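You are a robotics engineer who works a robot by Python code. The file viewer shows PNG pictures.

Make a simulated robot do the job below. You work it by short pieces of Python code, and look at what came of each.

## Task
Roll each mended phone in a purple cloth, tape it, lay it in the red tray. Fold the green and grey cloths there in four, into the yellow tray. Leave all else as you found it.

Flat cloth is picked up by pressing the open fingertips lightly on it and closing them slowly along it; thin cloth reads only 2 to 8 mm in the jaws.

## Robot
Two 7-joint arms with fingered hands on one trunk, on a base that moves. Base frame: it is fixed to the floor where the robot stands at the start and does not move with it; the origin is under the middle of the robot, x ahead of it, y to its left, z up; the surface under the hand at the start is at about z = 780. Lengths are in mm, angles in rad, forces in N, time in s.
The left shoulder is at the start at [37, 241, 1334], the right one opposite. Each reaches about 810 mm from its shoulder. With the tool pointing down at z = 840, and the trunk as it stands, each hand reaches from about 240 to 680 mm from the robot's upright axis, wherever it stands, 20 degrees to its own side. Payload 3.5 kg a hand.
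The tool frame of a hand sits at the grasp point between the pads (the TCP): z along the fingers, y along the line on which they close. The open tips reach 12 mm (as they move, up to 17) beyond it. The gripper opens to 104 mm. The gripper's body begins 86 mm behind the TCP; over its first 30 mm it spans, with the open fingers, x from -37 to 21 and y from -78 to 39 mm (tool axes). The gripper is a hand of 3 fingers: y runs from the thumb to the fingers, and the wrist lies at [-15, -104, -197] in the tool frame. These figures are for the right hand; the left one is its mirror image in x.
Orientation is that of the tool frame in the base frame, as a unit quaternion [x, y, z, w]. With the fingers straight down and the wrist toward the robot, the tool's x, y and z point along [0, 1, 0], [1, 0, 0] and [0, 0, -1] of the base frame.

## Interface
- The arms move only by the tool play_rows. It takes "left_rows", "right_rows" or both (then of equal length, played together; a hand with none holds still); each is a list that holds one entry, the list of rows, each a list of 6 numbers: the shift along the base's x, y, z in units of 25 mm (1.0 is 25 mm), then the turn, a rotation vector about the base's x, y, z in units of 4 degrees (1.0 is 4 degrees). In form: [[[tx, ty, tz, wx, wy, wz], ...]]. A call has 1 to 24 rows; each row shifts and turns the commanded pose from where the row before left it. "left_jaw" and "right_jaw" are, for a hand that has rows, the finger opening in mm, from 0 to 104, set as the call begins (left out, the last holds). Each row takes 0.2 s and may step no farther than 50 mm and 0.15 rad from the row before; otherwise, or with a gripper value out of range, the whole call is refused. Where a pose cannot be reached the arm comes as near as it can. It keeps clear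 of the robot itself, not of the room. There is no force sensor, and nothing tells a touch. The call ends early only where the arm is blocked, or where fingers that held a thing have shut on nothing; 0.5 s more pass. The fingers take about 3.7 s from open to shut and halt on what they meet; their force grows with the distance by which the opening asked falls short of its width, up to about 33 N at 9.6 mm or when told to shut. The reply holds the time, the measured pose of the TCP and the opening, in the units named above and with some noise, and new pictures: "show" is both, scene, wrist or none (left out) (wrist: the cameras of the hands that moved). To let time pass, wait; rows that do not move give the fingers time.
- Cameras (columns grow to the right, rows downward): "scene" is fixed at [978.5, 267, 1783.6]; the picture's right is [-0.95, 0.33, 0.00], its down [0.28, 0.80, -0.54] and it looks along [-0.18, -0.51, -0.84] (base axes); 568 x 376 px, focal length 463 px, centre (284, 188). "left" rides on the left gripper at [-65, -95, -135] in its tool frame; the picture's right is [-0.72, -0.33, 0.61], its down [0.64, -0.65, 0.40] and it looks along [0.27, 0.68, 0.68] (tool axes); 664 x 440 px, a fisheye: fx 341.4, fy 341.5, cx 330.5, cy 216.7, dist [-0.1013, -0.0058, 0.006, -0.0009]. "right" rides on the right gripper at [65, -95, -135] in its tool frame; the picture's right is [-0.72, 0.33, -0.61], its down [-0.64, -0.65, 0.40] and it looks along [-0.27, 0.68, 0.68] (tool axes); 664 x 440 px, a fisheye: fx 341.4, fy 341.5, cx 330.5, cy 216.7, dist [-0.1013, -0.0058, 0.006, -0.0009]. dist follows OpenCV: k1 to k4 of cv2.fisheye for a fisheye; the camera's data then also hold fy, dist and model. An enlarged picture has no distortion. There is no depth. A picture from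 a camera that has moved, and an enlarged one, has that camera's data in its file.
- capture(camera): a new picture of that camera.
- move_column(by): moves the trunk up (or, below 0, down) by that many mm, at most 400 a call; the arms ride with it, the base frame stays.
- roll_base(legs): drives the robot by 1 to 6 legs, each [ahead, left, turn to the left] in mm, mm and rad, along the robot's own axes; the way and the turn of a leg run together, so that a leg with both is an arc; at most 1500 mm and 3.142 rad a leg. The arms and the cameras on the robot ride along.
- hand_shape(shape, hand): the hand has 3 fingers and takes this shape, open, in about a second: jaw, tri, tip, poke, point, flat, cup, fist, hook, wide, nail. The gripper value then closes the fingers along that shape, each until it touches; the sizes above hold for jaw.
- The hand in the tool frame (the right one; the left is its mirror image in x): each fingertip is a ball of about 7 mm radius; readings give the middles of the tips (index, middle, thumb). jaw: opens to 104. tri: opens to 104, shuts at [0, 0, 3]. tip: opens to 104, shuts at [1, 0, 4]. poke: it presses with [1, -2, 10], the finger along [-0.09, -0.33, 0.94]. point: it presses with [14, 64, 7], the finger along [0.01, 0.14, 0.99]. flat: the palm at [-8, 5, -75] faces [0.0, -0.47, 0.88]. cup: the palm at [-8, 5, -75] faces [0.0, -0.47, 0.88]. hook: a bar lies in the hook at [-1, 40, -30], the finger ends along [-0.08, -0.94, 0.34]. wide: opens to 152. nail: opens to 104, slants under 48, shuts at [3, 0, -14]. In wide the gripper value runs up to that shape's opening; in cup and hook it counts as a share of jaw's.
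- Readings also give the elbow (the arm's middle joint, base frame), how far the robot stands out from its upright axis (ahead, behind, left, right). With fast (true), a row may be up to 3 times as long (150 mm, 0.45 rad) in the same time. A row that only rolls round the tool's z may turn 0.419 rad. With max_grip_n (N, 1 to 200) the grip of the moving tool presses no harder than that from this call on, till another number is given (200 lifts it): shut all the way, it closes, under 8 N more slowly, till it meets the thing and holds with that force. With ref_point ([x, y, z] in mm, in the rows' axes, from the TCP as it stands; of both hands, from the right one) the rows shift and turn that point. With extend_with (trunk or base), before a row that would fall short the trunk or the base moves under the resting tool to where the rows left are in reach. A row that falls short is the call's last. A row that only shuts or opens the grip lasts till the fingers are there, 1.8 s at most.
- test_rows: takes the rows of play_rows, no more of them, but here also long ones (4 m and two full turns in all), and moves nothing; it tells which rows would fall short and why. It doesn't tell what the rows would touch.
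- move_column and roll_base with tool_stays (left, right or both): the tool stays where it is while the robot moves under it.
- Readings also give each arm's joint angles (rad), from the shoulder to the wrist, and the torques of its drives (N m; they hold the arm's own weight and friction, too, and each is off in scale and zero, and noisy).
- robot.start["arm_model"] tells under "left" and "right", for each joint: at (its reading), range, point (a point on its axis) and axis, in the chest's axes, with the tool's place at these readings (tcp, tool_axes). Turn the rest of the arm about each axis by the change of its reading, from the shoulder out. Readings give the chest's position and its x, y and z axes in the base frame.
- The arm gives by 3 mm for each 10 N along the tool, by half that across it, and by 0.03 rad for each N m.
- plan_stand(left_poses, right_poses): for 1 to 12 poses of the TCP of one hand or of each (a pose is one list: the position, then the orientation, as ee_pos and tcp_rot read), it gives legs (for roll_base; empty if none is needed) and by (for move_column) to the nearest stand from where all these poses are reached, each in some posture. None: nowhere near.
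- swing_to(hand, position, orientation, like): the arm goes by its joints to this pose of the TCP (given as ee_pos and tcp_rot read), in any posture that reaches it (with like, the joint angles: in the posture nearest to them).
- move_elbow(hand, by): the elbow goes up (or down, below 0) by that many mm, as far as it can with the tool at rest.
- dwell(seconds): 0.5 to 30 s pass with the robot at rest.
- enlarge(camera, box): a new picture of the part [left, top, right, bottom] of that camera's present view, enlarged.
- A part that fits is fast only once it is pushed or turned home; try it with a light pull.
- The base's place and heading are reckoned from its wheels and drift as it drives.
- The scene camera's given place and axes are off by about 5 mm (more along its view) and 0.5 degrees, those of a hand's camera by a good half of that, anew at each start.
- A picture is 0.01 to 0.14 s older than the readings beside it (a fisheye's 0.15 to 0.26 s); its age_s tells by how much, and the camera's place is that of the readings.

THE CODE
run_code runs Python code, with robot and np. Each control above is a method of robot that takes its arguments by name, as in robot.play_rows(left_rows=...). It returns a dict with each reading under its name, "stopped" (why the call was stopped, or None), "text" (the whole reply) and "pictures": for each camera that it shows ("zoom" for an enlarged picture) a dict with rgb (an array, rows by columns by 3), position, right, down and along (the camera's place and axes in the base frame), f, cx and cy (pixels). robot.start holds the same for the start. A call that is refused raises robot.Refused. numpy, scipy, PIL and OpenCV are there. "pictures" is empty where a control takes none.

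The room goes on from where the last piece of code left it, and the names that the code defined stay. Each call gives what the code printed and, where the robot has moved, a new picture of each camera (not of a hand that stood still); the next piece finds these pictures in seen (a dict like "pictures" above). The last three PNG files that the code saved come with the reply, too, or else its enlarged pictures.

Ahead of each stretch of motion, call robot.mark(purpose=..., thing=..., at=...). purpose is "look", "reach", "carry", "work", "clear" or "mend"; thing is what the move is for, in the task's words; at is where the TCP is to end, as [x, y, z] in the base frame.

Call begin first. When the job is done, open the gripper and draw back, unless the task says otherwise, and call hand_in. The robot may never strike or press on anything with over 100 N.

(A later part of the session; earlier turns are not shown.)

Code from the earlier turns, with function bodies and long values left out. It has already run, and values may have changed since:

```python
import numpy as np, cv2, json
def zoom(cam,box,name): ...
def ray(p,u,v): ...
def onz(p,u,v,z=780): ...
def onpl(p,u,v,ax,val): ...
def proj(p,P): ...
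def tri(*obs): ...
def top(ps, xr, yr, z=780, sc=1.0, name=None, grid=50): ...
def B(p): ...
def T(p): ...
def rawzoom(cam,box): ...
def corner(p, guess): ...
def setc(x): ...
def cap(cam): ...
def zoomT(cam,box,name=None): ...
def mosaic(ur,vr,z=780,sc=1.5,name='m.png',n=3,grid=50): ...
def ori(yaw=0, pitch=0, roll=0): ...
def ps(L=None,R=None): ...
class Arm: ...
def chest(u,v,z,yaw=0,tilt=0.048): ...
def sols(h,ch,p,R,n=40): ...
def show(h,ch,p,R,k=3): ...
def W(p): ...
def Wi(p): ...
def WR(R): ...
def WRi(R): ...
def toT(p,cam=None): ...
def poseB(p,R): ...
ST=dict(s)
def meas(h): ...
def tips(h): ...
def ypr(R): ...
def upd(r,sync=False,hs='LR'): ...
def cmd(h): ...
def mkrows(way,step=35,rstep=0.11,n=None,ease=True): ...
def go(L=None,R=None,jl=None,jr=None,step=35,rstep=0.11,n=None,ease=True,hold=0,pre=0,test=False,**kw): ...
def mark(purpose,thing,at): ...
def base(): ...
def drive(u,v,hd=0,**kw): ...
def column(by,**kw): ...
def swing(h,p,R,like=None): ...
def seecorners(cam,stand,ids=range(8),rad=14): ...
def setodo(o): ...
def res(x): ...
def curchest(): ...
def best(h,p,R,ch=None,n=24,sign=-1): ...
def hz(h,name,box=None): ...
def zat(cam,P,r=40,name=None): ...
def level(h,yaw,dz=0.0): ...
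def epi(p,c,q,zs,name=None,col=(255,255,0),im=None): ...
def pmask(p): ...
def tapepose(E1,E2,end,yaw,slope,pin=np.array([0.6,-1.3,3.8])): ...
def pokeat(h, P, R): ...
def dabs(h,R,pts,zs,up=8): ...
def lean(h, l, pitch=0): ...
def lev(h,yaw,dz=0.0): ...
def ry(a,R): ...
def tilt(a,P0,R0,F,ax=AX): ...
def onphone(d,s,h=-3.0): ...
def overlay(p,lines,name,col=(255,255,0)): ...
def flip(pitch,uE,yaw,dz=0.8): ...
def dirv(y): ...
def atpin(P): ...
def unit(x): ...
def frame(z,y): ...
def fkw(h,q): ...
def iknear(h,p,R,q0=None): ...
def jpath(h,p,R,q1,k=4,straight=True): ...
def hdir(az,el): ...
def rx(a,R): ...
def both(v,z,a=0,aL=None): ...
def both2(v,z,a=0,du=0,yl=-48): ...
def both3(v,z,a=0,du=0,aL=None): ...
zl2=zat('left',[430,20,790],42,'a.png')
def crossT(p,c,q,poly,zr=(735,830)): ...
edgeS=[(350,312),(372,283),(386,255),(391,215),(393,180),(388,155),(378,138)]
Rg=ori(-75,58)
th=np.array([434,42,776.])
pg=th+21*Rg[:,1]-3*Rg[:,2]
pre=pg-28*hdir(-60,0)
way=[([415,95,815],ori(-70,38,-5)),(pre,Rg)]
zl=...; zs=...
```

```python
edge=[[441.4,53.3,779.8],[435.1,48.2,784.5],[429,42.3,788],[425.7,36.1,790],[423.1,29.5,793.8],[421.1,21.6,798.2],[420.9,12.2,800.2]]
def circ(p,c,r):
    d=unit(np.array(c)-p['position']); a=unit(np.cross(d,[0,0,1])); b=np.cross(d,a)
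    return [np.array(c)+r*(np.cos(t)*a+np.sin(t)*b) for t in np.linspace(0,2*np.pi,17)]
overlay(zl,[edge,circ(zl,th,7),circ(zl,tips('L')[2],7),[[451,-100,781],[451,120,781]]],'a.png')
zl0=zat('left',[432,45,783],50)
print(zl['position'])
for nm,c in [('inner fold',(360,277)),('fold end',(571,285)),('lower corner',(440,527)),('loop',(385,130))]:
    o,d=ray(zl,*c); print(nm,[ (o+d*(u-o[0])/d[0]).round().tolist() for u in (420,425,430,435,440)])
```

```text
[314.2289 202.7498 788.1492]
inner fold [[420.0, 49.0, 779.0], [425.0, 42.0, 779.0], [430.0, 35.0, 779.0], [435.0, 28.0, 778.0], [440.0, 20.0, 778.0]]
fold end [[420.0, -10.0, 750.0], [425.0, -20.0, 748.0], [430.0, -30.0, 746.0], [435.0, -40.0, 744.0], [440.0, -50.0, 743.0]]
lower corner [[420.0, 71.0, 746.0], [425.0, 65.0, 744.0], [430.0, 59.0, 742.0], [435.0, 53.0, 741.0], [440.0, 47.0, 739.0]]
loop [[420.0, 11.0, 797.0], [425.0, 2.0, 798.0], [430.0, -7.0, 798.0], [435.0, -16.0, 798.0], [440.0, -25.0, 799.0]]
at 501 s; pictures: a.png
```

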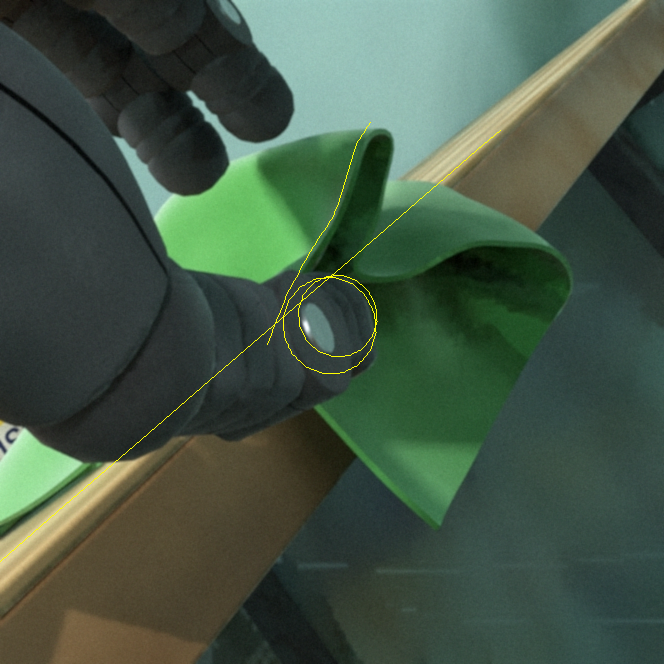

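```python
off=meas('L')[0]-cmd('L')[0]
go(L=[(pg-off+[0,1,-1],Rg)],n=4)
print(tips('L').round(1))
zl=zat('left',[432,45,783],50,'a.png'); zs=zat('scene',[432,45,783],55,'c.png'); zr=zat('right',[432,45,783],60,'b.png')
```

```text
L [436.4  34.  794.9] [-74.7  58.   -0.1] err [-1.9  0.6  2.6] gap 28.8 tipz [803.5 803.  768. ] elb [278. 437. 987.] q [ 0.35  0.52 -1.32  1.38  0.1   0.71  0.3 ]
[[434.4  18.1 810.5]
 [450.7  22.8 810. ]
 [433.2  42.7 775. ]]
at 502 s; pictures: scene, left, a.png, c.png, b.png
```

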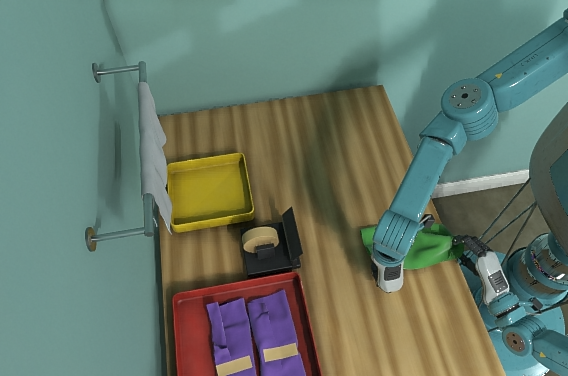

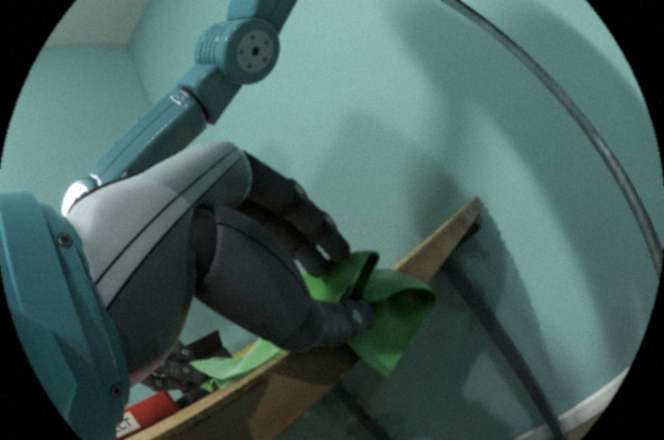

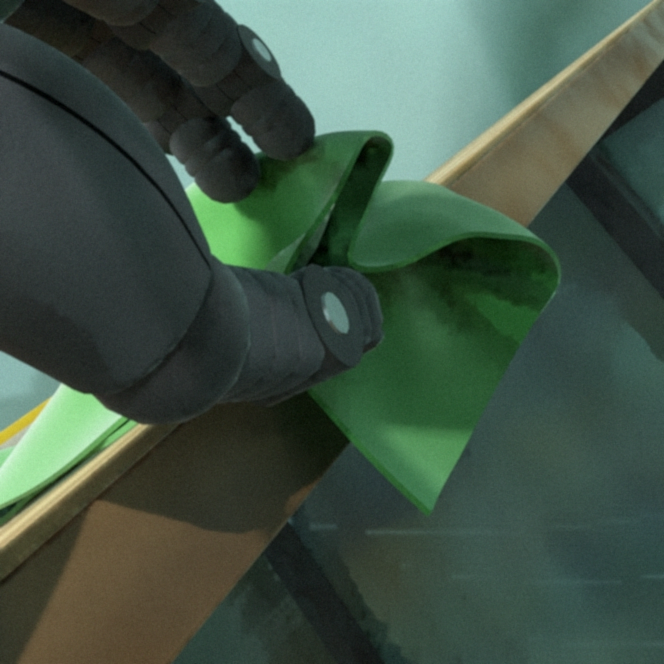

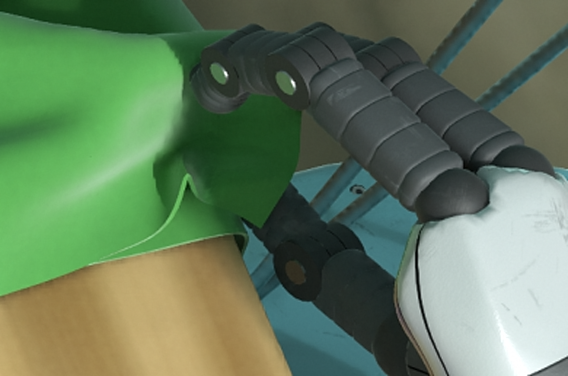

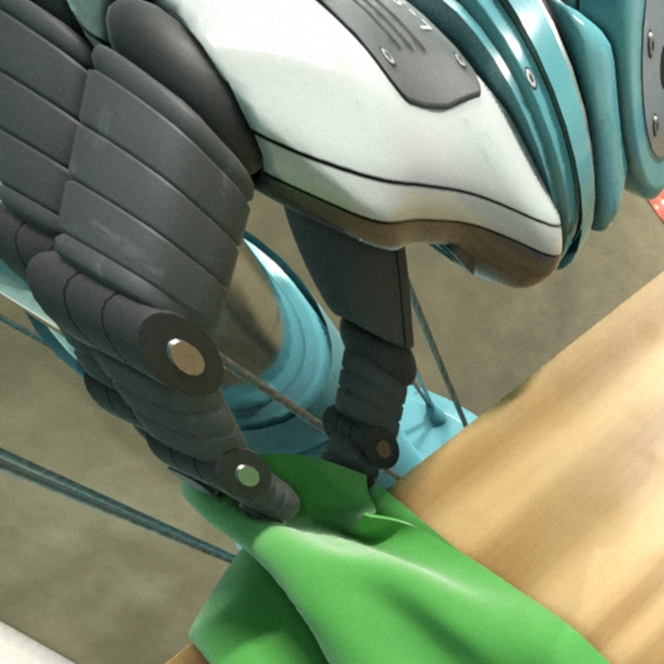

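```python
p0,_=cmd('L')
go(L=[(p0+[1.5,7,4],Rg)],n=4,jl=0,hold=3,max_grip_n=15)
print(tips('L').round(1))
zl=zat('left',[432,45,783],50,'a.png'); zs=zat('scene',[432,45,783],55,'c.png'); zr=zat('right',[432,45,783],60,'b.png')
```

```text
L [437.6  41.3 798.2] [-74.7  57.9  -0.1] err [-2.2  0.9  1.9] gap 0.0 tipz [791.2 791.3 780.7] elb [278. 444. 990.] q [ 0.36  0.55 -1.32  1.4   0.1   0.71  0.3 ]
[[433.3  35.7 798.2]
 [449.5  39.3 798.3]
 [437.3  43.  787.7]]
at 504 s; pictures: scene, left, a.png, c.png, b.png
```

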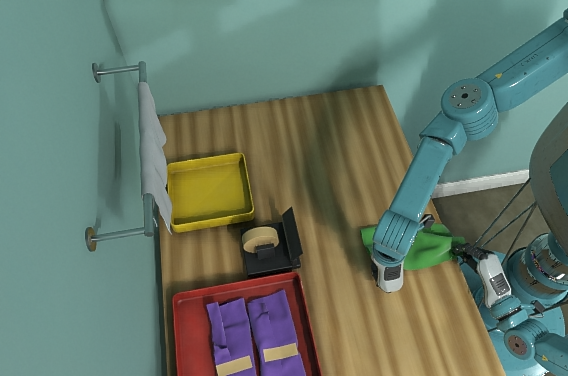

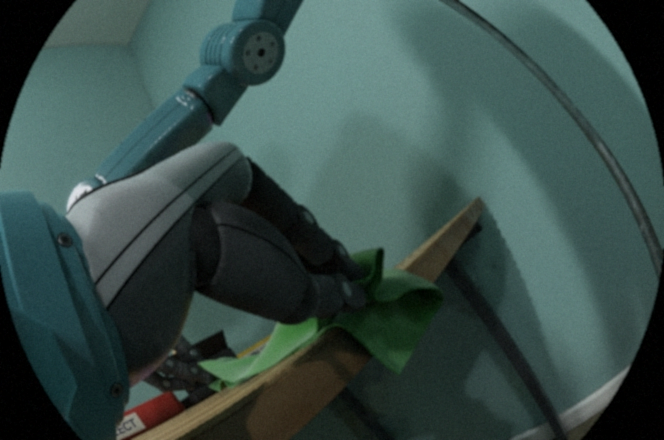

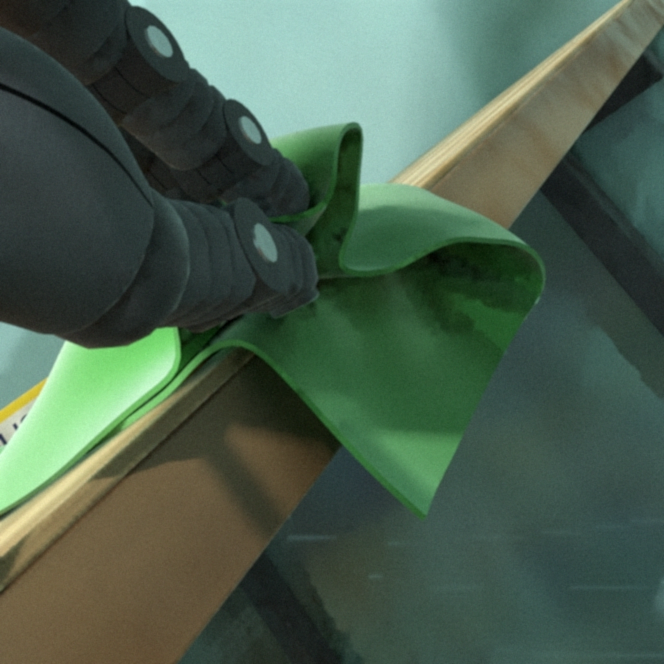

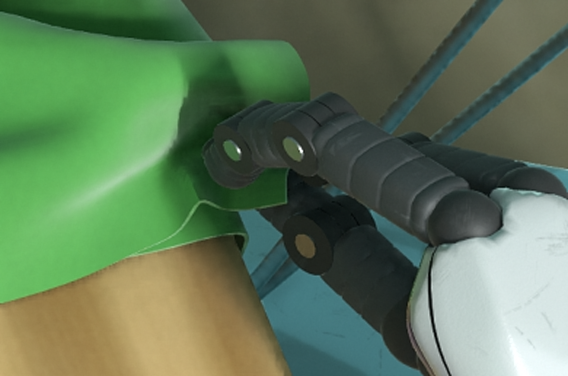

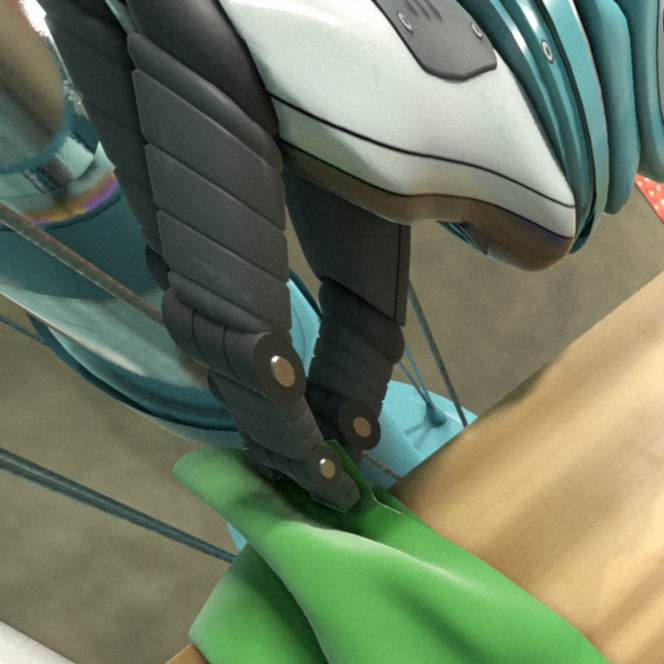

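```python
wl=[([433,36,832],ori(-68,45)),([430,-10,872],ori(-62,28)),([430,-68,880],ori(-58,12))]
wr=[([641,38,834],ori(90,-28)),([641,-8,872],ori(90,-15)),([641,-60,880],ori(90,-3))]
if go(L=wl,R=wr,test=True):
    mark('mend','green cloth',wl[-1][0])
    go(L=wl,R=wr,step=18,rstep=.09)
    zs=zat('scene',[530,0,820],120,'c.png')
```

```text
10 rows: left hand would fall short: row 8, 9, 10 (row 8: the arm would meet the robot's body; short by 14.0 mm and 0.07 rad; the last pose is in reach with the trunk moved by 50.0 mm; with extend_with the robot looks for a place from which the rows are in reach)
at 504 s; pictures: scene
```

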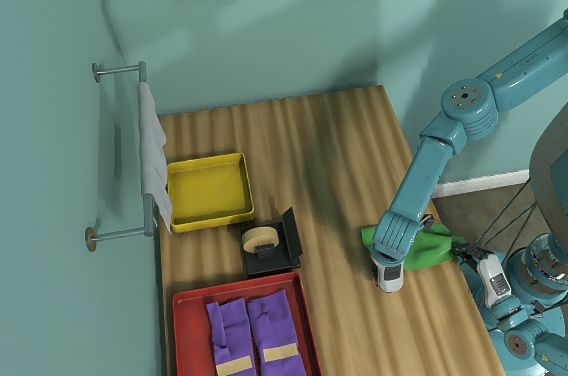

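```python
for a,b in [(ori(-72,32),ori(-72,18)),(ori(-75,28),ori(-78,10)),(ori(-70,28,-6),ori(-68,12,-12)),(ori(-70,38),ori(-68,32))]:
    wl=[([433,36,832],ori(-72,47)),([431,-10,872],a),([431,-66,880],b)]
    go(L=wl,R=wr,test=True)
```

```text
8 rows: every row is in reach
10 rows: every row is in reach
10 rows: every row is in reach
8 rows: every row is in reach
at 504 s; pictures: scene
```

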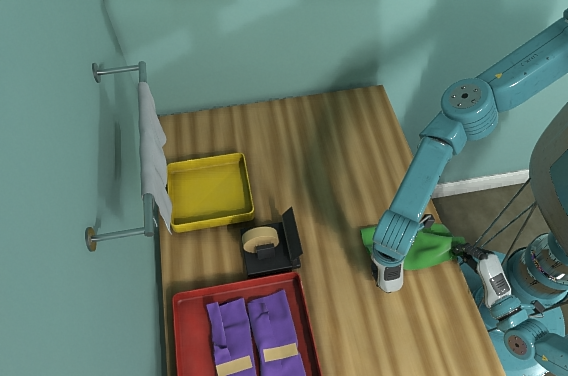

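```python
wl=[([433,36,832],ori(-72,47)),([431,-10,872],ori(-71,30)),([431,-66,880],ori(-70,14,-5))]
if go(L=wl,R=wr,test=True):
    mark('mend','green cloth',wl[-1][0])
    go(L=wl,R=wr,step=18,rstep=.09)
    zs=zat('scene',[530,0,820],120,'c.png')
```

```text
9 rows: every row is in reach
L [428.7 -65.3 882.9] [-70.2  14.   -4.5] err [-2.3  0.7  2.9] gap 0.0 tipz [873.4 872.1 870.3] elb [ 381.  361. 1015.] q [ 0.73  0.26 -1.42  1.97  0.45 -0.9   0.4 ]
R [641.2 -58.7 881.9] [89.9 -3.  -0.2] err [0.2 1.3 1.9] gap 0.0 tipz [870.4 872.2 871.1] elb [ 426. -311. 1108.] q [ 1.05  0.57 -1.14  1.37  1.55 -1.17 -0.98]
at 507 s; pictures: scene, right, left, c.png
```

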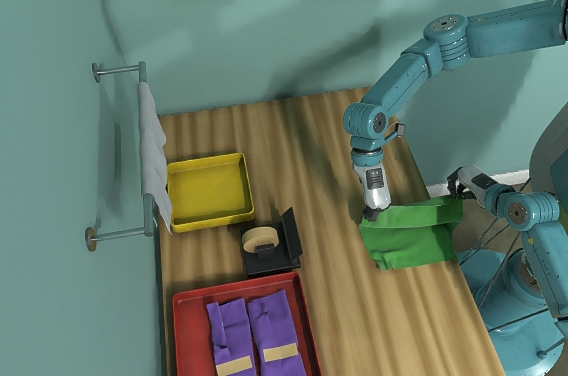

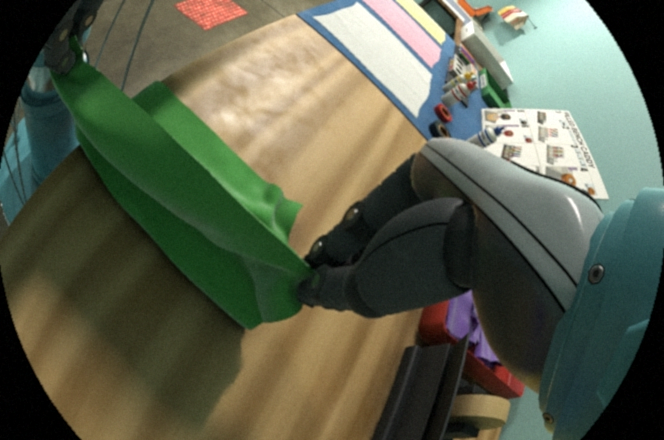

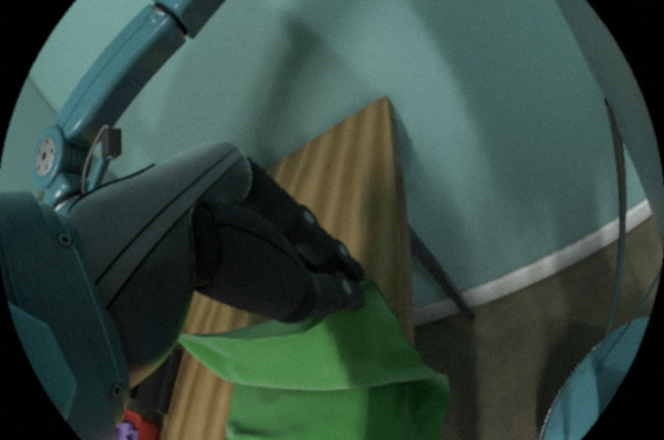

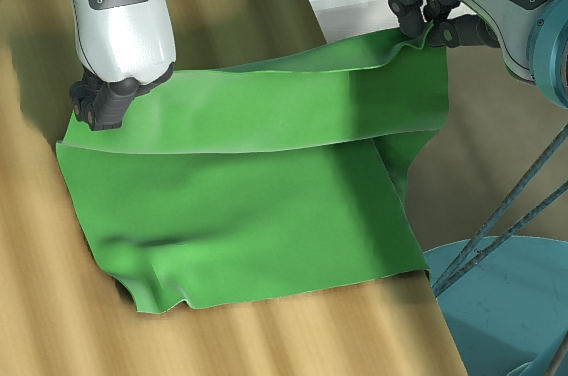

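```python
zl=zoomT('left',[160,240,480,440],'a.png'); zr=zoomT('right',[20,20,340,340],'b.png'); ps_=mosaic((380,720),(-130,170),783,2.5,'m.png',grid=50)
```

```text
at 507 s; pictures: a.png, b.png, m.png
```

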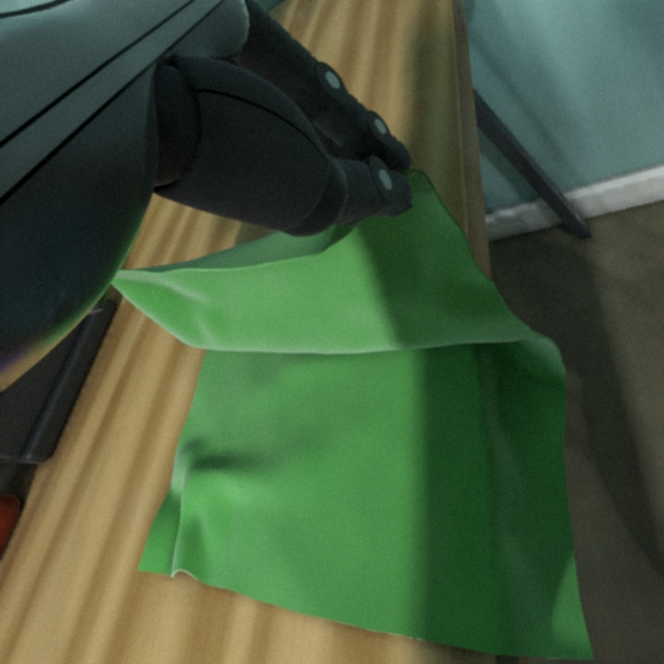

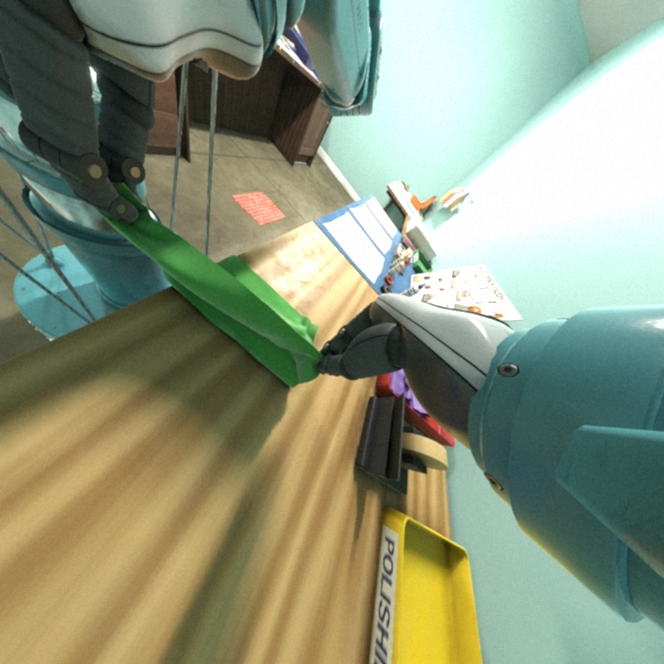

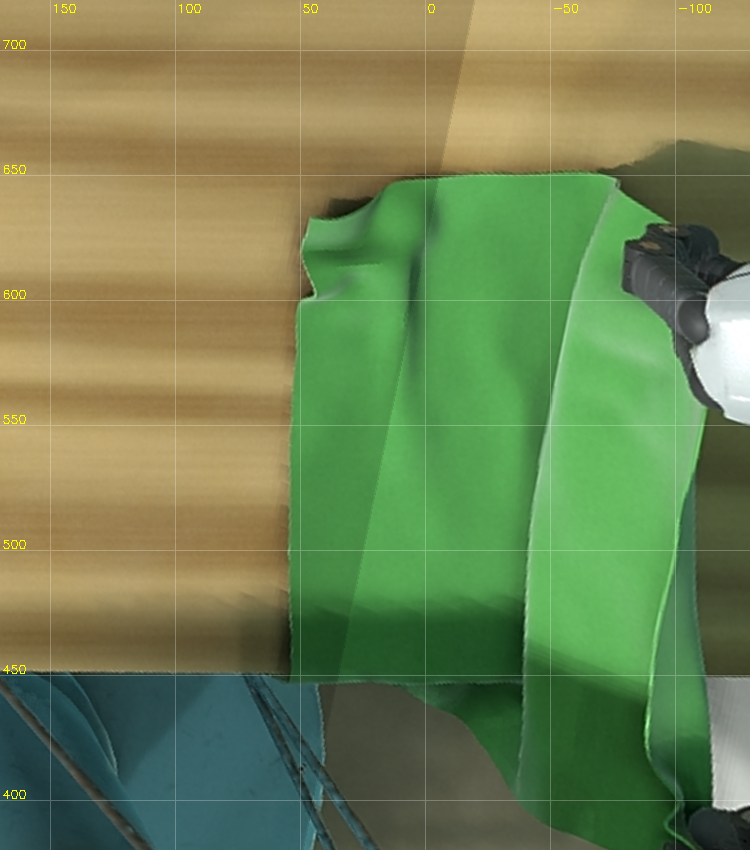

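```python
zs=zat('scene',[530,0,820],120,'c.png')
edgeS=[(440,40),(447,50),(449,85),(448,115),(440,131),(425,148),(412,165),(406,190),(404,215)]
for c in [(425,178),(460,235),(495,290),(530,328),(555,345),(565,375),(565,430),(568,490)]:
    print(c,crossT(zl,c,zs,edgeS,(730,900)))
edgeF=[(57,143),(66,128),(72,112)]
print(tri((zl,190,345),(zs,57,143)))
zr=zoomT('right',[170,180,330,340],'b.png')
for c in [(140,572),(590,660)]: print(onz(zl,*c,783))
```

```text
(425, 178) (array([417.3, -66.8, 868. ]), np.float64(14.6))
(460, 235) (array([413.4, -50.7, 851. ]), np.float64(0.4))
(495, 290) (array([411.4, -37.9, 831. ]), np.float64(0.2))
(530, 328) (array([408.6, -30.9, 810.2]), np.float64(0.2))
(555, 345) (array([407.5, -30.7, 790.2]), np.float64(0.1))
(565, 375) (array([414.8, -27.3, 764. ]), np.float64(0.1))
(565, 430) (array([424.3, -11.2, 749. ]), np.float64(0.2))
(568, 490) (array([429. ,   7.9, 744.8]), np.float64(9.1))
(array([652.8, -62.5, 797.3]), [5.9, 5.9])
[651.6856  49.4015 783.    ]
[416.6526  49.9194 783.    ]
at 507 s; pictures: c.png, b.png
```

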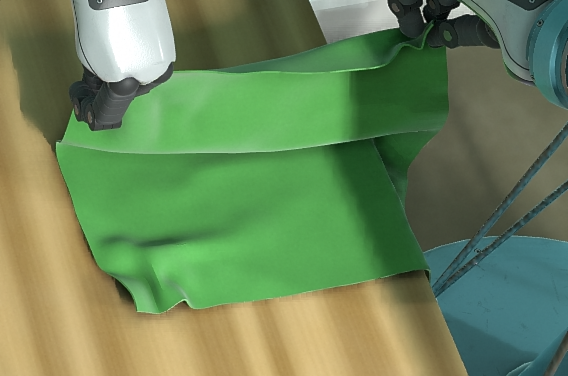

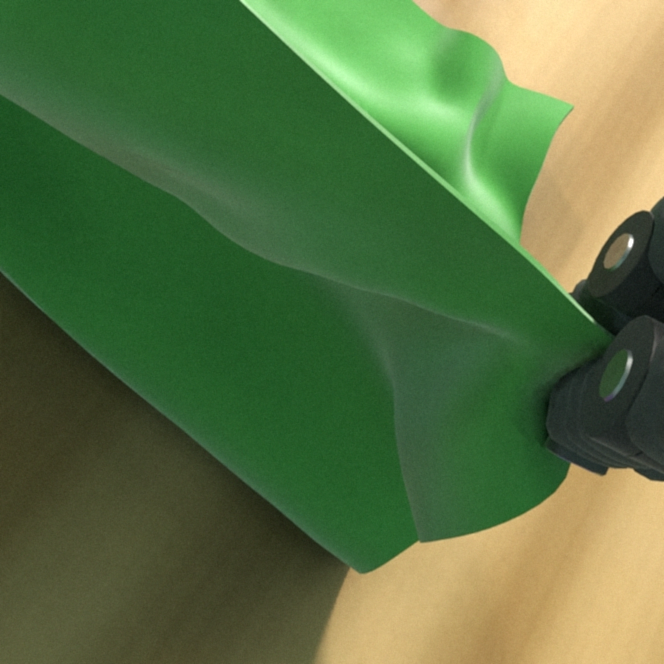

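```python
wl=[([434,-25,955],ori(-70,10,-5)),([443,25,1010],ori(-70,8,-5)),([452,34,1030],ori(-70,8,-5))]
wr=[([650,-22,955],ori(90,-3)),([660,28,1010],ori(90,-3)),([670,36,1030],ori(90,-3))]
wl2=[([452,-30,975],ori(-70,10,-5)),([452,-98,902],ori(-70,14,-5)),([452,-60,880],ori(-70,22,-3)),([452,-10,860],ori(-71,35)),([452,30,808],ori(-72,55))]
wr2=[([670,-28,975],ori(90,-3)),([670,-96,902],ori(90,0)),([670,-58,880],ori(90,-8)),([670,-10,860],ori(90,-18)),([670,28,810],ori(90,-30))]
print(go(L=wl,R=wr,test=True), go(L=wl+wl2,R=wr+wr2,test=True))
```

```text
7 rows: left hand would fall short: row 2, 3, 4, 5, 6 (row 2: the arm would meet the robot's body; short by 17.0 mm and 0.017 rad; another posture of the arm reaches the last pose; with extend_with the robot looks for a place from which the rows are in reach)
19 rows: left hand would fall short: row 2, 3, 4, 5, 6, 19 (row 2: the arm would meet the robot's body; short by 19.0 mm and 0.017 rad; another posture of the arm reaches the last pose; with extend_with the robot looks for a place from which the rows are in reach)
False False
at 507 s; pictures: scene
```

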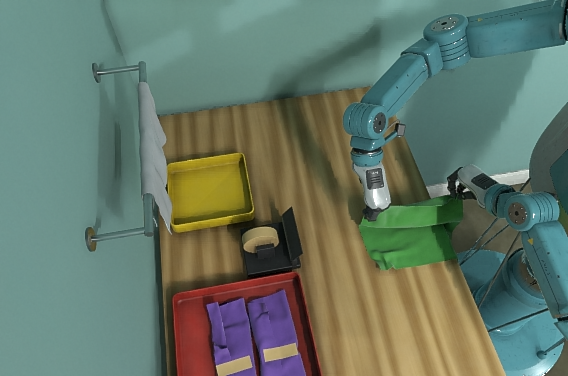

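```python
for Rm in [ori(-86,12,-8),ori(-90,20,0),ori(-88,10,0),ori(-82,25,-5)]:
    wl=[([434,-25,955],Rm),([443,25,1010],Rm),([452,34,1030],Rm)]
    wl2=[([452,-30,975],Rm),([452,-98,902],Rm),([452,-60,880],ori(-80,22,-3)),([452,-10,860],ori(-75,35)),([452,30,812],ori(-72,48))]
    print(go(L=wl,R=wr,test=True), go(L=wl+wl2,R=wr+wr2,test=True))
```

```text
8 rows: every row is in reach
19 rows: every row is in reach
True True
8 rows: every row is in reach
19 rows: every row is in reach
True True
8 rows: every row is in reach
20 rows: every row is in reach
True True
7 rows: every row is in reach
18 rows: every row is in reach
True True
at 507 s; pictures: scene
```

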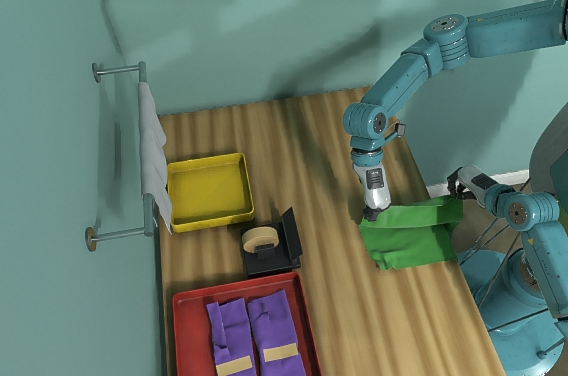

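```python
Rm=ori(-86,12,-6)
wl=[([434,-25,955],Rm),([443,25,1010],Rm),([453,34,1030],Rm)]
mark('mend','green cloth',wl[-1][0])
go(L=wl,R=wr,step=22,rstep=.09,hold=3)
zs=zat('scene',[560,35,900],150,'c.png')
```

```text
L [ 450.8   34.6 1032.4] [-85.9  12.2  -5.8] err [-2.2  0.6  2.4] gap 0.0 tipz [1022.9 1021.3 1020. ] elb [ 442.  450. 1136.] q [ 1.18  0.57 -1.26  2.22  1.32 -0.97  0.06]
R [ 670.2   37.4 1032.1] [89.9 -3.   0.2] err [0.2 1.4 2.1] gap 0.0 tipz [1020.6 1022.3 1021.3] elb [ 484. -240. 1174.] q [ 1.35  0.32 -1.09  1.28  1.56 -1.38 -0.72]
at 510 s; pictures: scene, right, left, c.png
```

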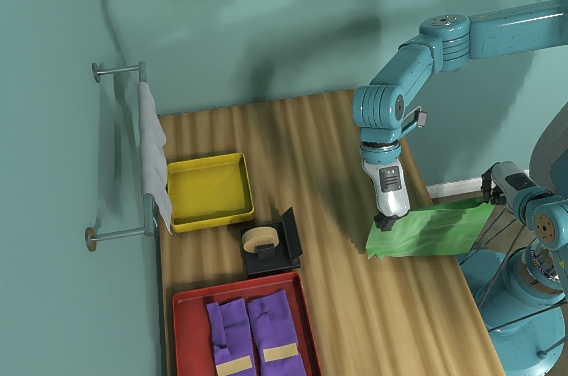

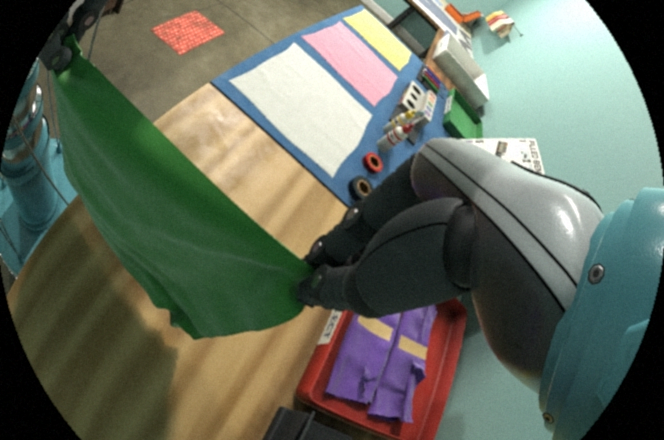

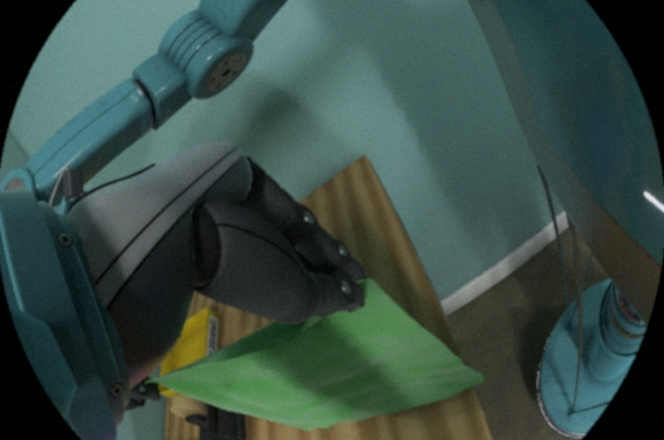

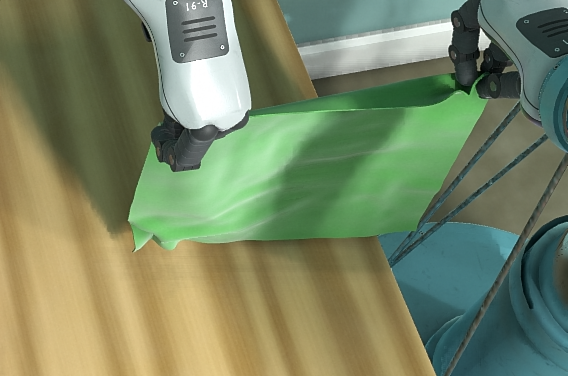

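```python
zl=zoomT('left',[270,270,500,440],'a.png'); zs=zat('scene',[560,35,900],150,'c.png'); zr=zoomT('right',[120,250,260,370],'b.png')
l=cap('left')
print(tri((l,484,378),(zs,419,229)))
```

```text
(array([428.9,  53.7, 813.1]), [2.2, 2.2])
at 512 s; pictures: a.png, c.png, b.png
```

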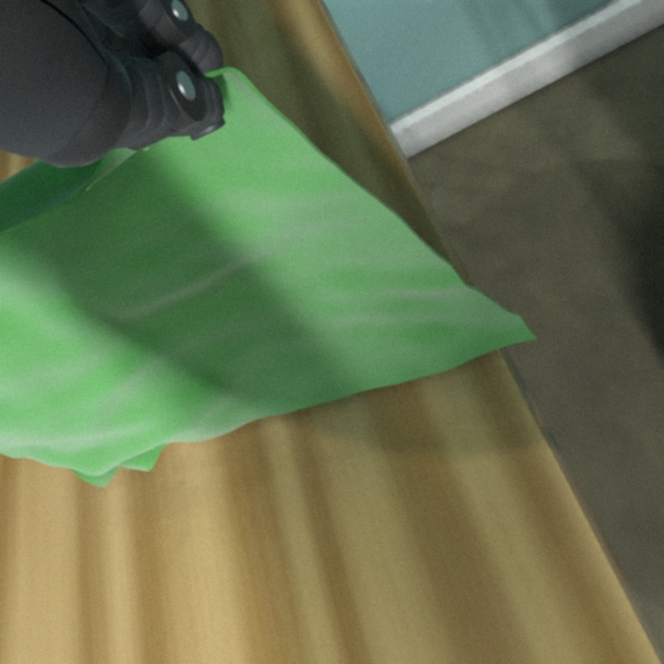

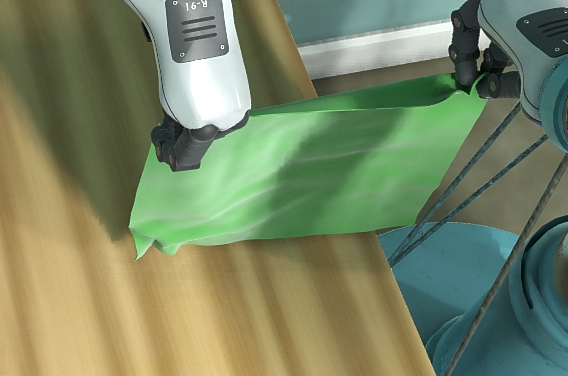

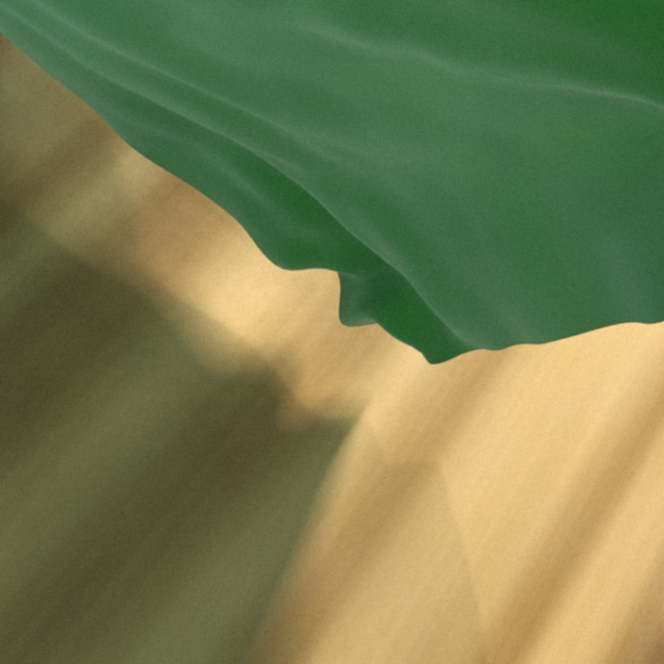

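```python
l=cap('left'); zs=zat('scene',[560,35,900],150)
wl=[([454,12,1000],Rm),([454,-40,945],Rm),([454,-98,886],ori(-86,8,-6))]
wr=[([671,12,1000],ori(90,0)),([671,-40,945],ori(90,3)),([671,-98,886],ori(90,6))]
if go(L=wl,R=wr,test=True):
    mark('work','green cloth',wl[-1][0])
    go(L=wl,R=wr,step=20,rstep=.09)
    ps_=mosaic((380,720),(-170,130),783,2.5,'m.png',grid=50)
```

```text
8 rows: every row is in reach
L [452.4 -97.7 887.8] [-86.1   8.3  -5.8] err [-1.6  0.3  1.8] gap 0.0 tipz [878.1 876.3 875.8] elb [ 439.  312. 1066.] q [ 0.99  0.1  -1.48  1.66  1.01 -0.84 -0.  ]
R [671.  -97.  887.8] [90.1  6.1 -0.2] err [0.  1.  1.8] gap 0.0 tipz [876.9 877.7 876.2] elb [ 423. -311. 1104.] q [ 1.02  0.56 -0.97  1.13  1.72 -1.25 -1.3 ]
at 515 s; pictures: scene, right, left, m.png
```

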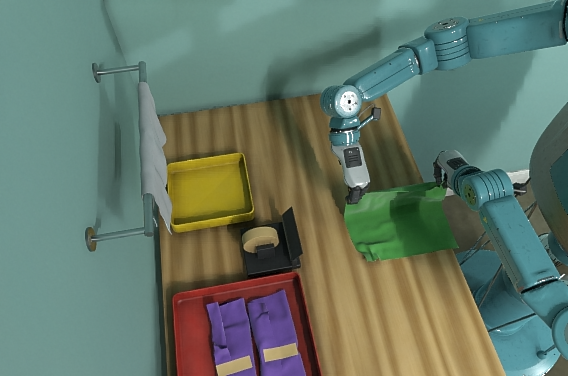

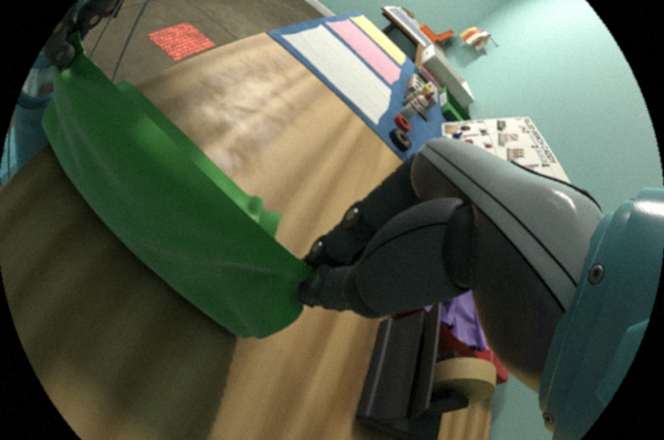

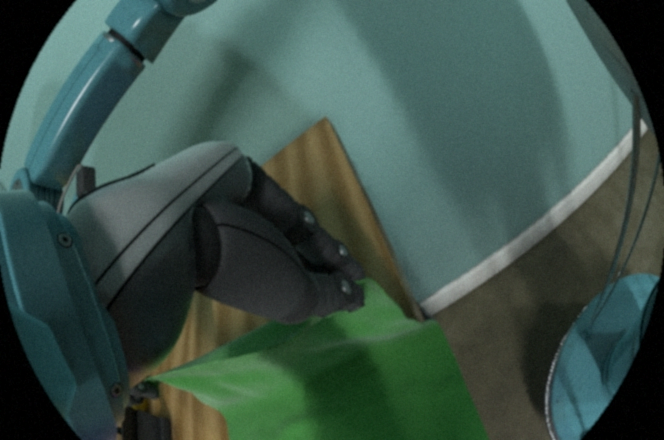

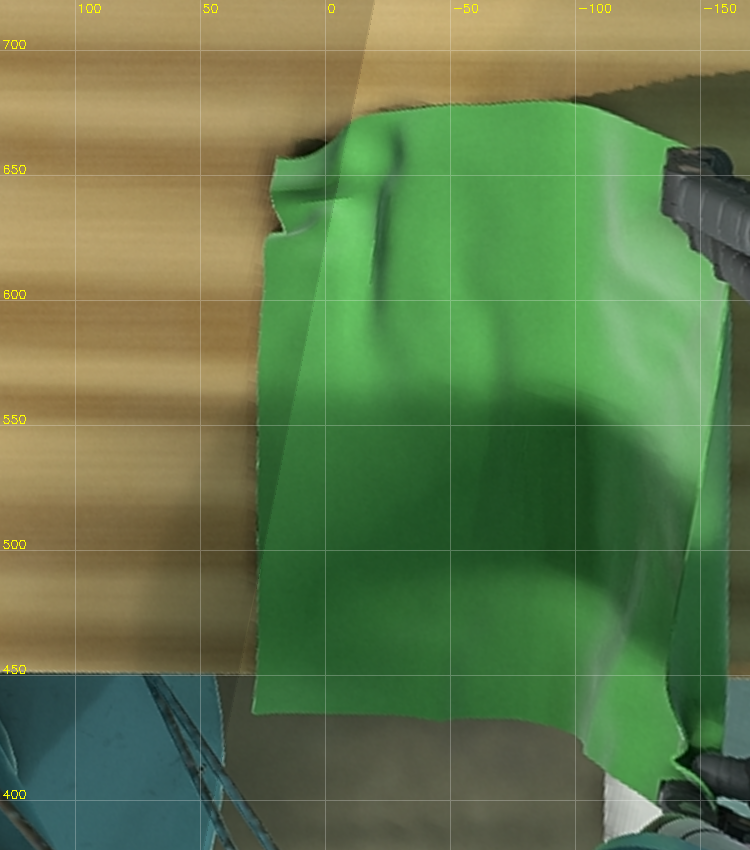

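```python
wl=[([451,-48,878],ori(-82,24,-4)),([448,-8,845],ori(-76,40,-2)),([447,12,812],ori(-72,52))]
wr=[([669,-48,878],ori(90,-10)),([667,-8,845],ori(90,-22)),([666,11,812],ori(90,-33))]
if go(L=wl,R=wr,test=True):
    mark('work','green cloth',wl[-1][0])
    go(L=wl,R=wr,step=17,rstep=.09)
    ps_=mosaic((380,720),(-170,130),783,2.5,'m.png',grid=50); zl=zat('left',[440,-10,790],75,'a.png'); zr=zat('right',[665,0,790],60,'b.png')
```

```text
10 rows: every row is in reach
L [444.9  12.8 814.3] [-72.   52.1   0.2] err [-2.1  0.8  2.3] gap 0.0 tipz [806.9 807.8 799. ] elb [ 326.  448. 1012.] q [ 0.58  0.56 -1.63  1.57  0.72  0.51 -0.17]
R [666.2  12.2 814.7] [ 90.1 -32.8   0.2] err [0.2 1.2 2.7] gap 0.0 tipz [801.4 806.6 806. ] elb [ 469. -131. 1118.] q [ 1.19 -0.04 -1.41  0.7   1.18 -1.27 -0.84]
at 517 s; pictures: scene, right, left, m.png, a.png, b.png
```

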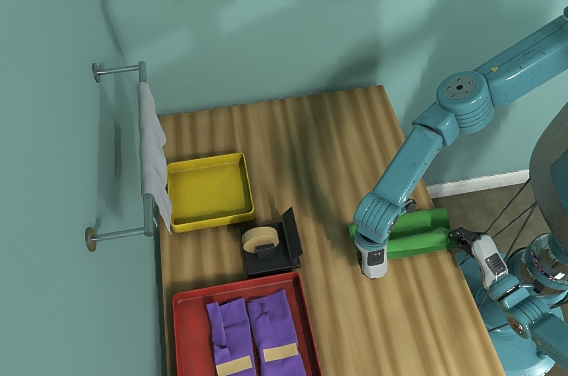

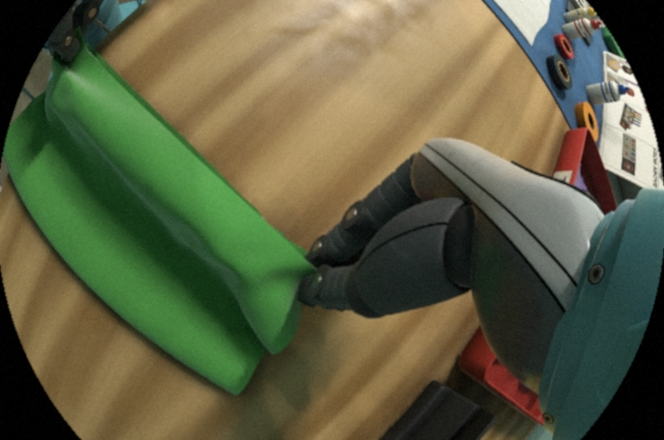

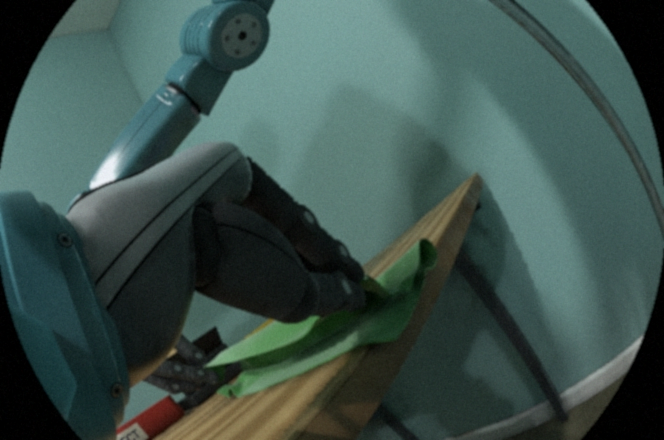

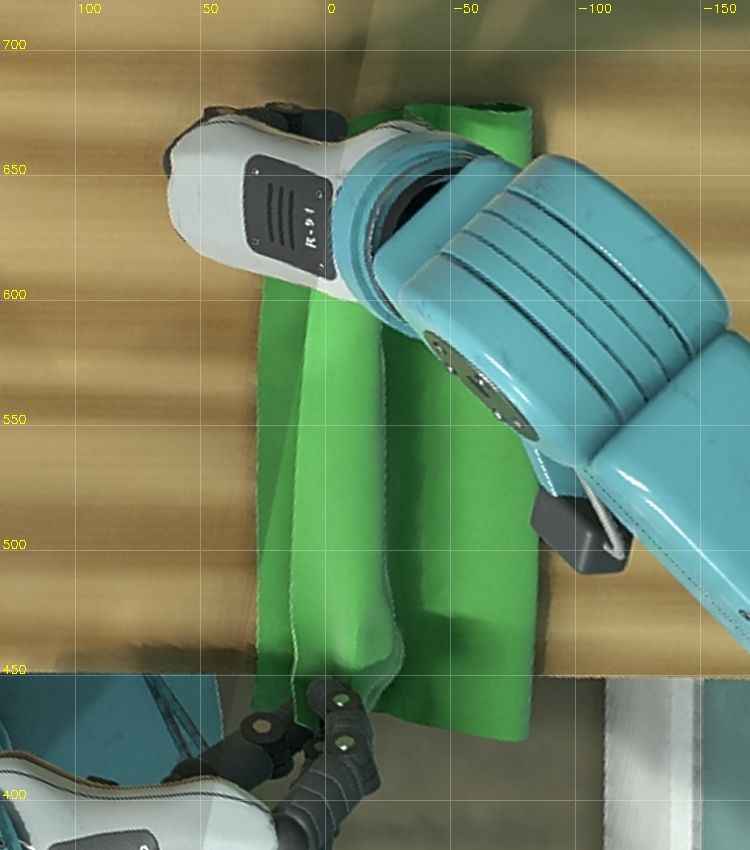

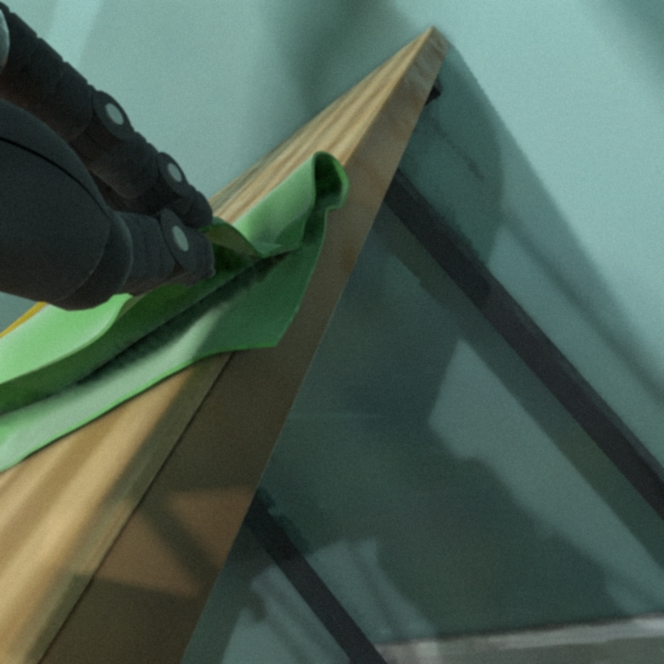

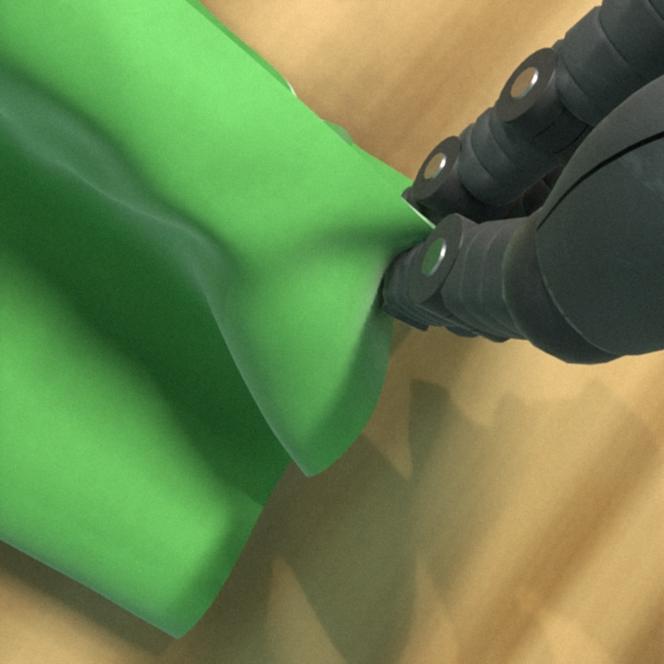

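```python
zl=zat('left',[432,-25,792],50,'a.png'); zs=zat('scene',[440,-25,790],55,'c.png')
```

```text
at 517 s; pictures: a.png, c.png
```

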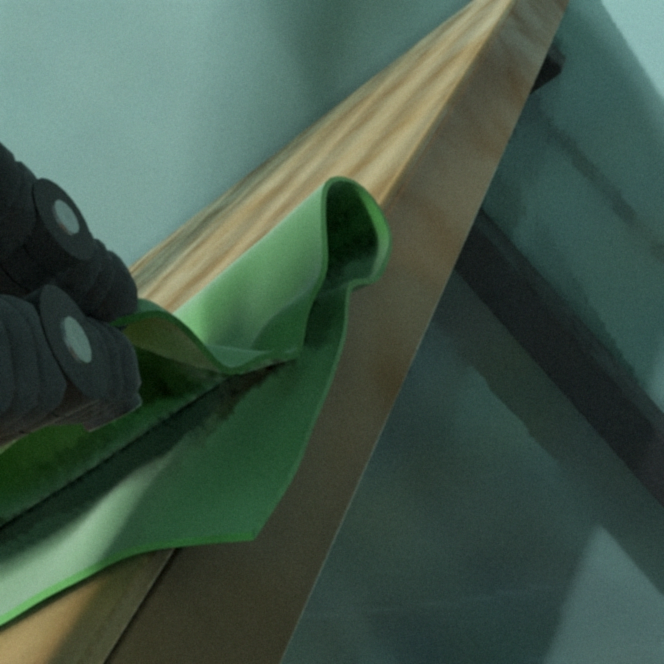

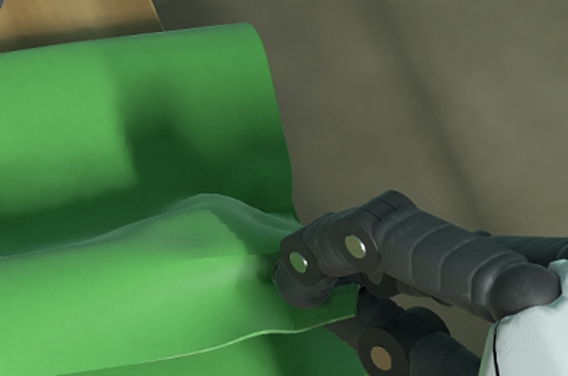

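```python
wl=[([445,23,806],ori(-72,54))]; wr=[([666,27,804],ori(90,-36))]
if go(L=wl,R=wr,test=True):
    mark('work','green cloth',wl[-1][0])
    go(L=wl,R=wr,n=4)
    ps_=mosaic((380,720),(-170,130),783,2.5,'m.png',grid=50); zl=zat('left',[440,-10,790],75,'a.png'); zr=zat('right',[640,-10,790],95,'b.png')
```

```text
1 rows: every row is in reach
L [442.9  23.4 808.1] [-72.3  53.8   0.5] err [-2.1  0.4  2.1] gap 0.0 tipz [800.8 801.8 792.8] elb [ 324.  449. 1013.] q [ 0.58  0.57 -1.66  1.53  0.69  0.6  -0.13]
R [666.4  27.7 806. ] [ 89.9 -35.7  -0.2] err [0.4 0.7 2. ] gap 0.0 tipz [792.6 798.1 797.5] elb [ 461.  -86. 1123.] q [ 1.19 -0.19 -1.42  0.46  1.16 -1.24 -0.9 ]
at 518 s; pictures: scene, right, left, m.png, a.png, b.png
```

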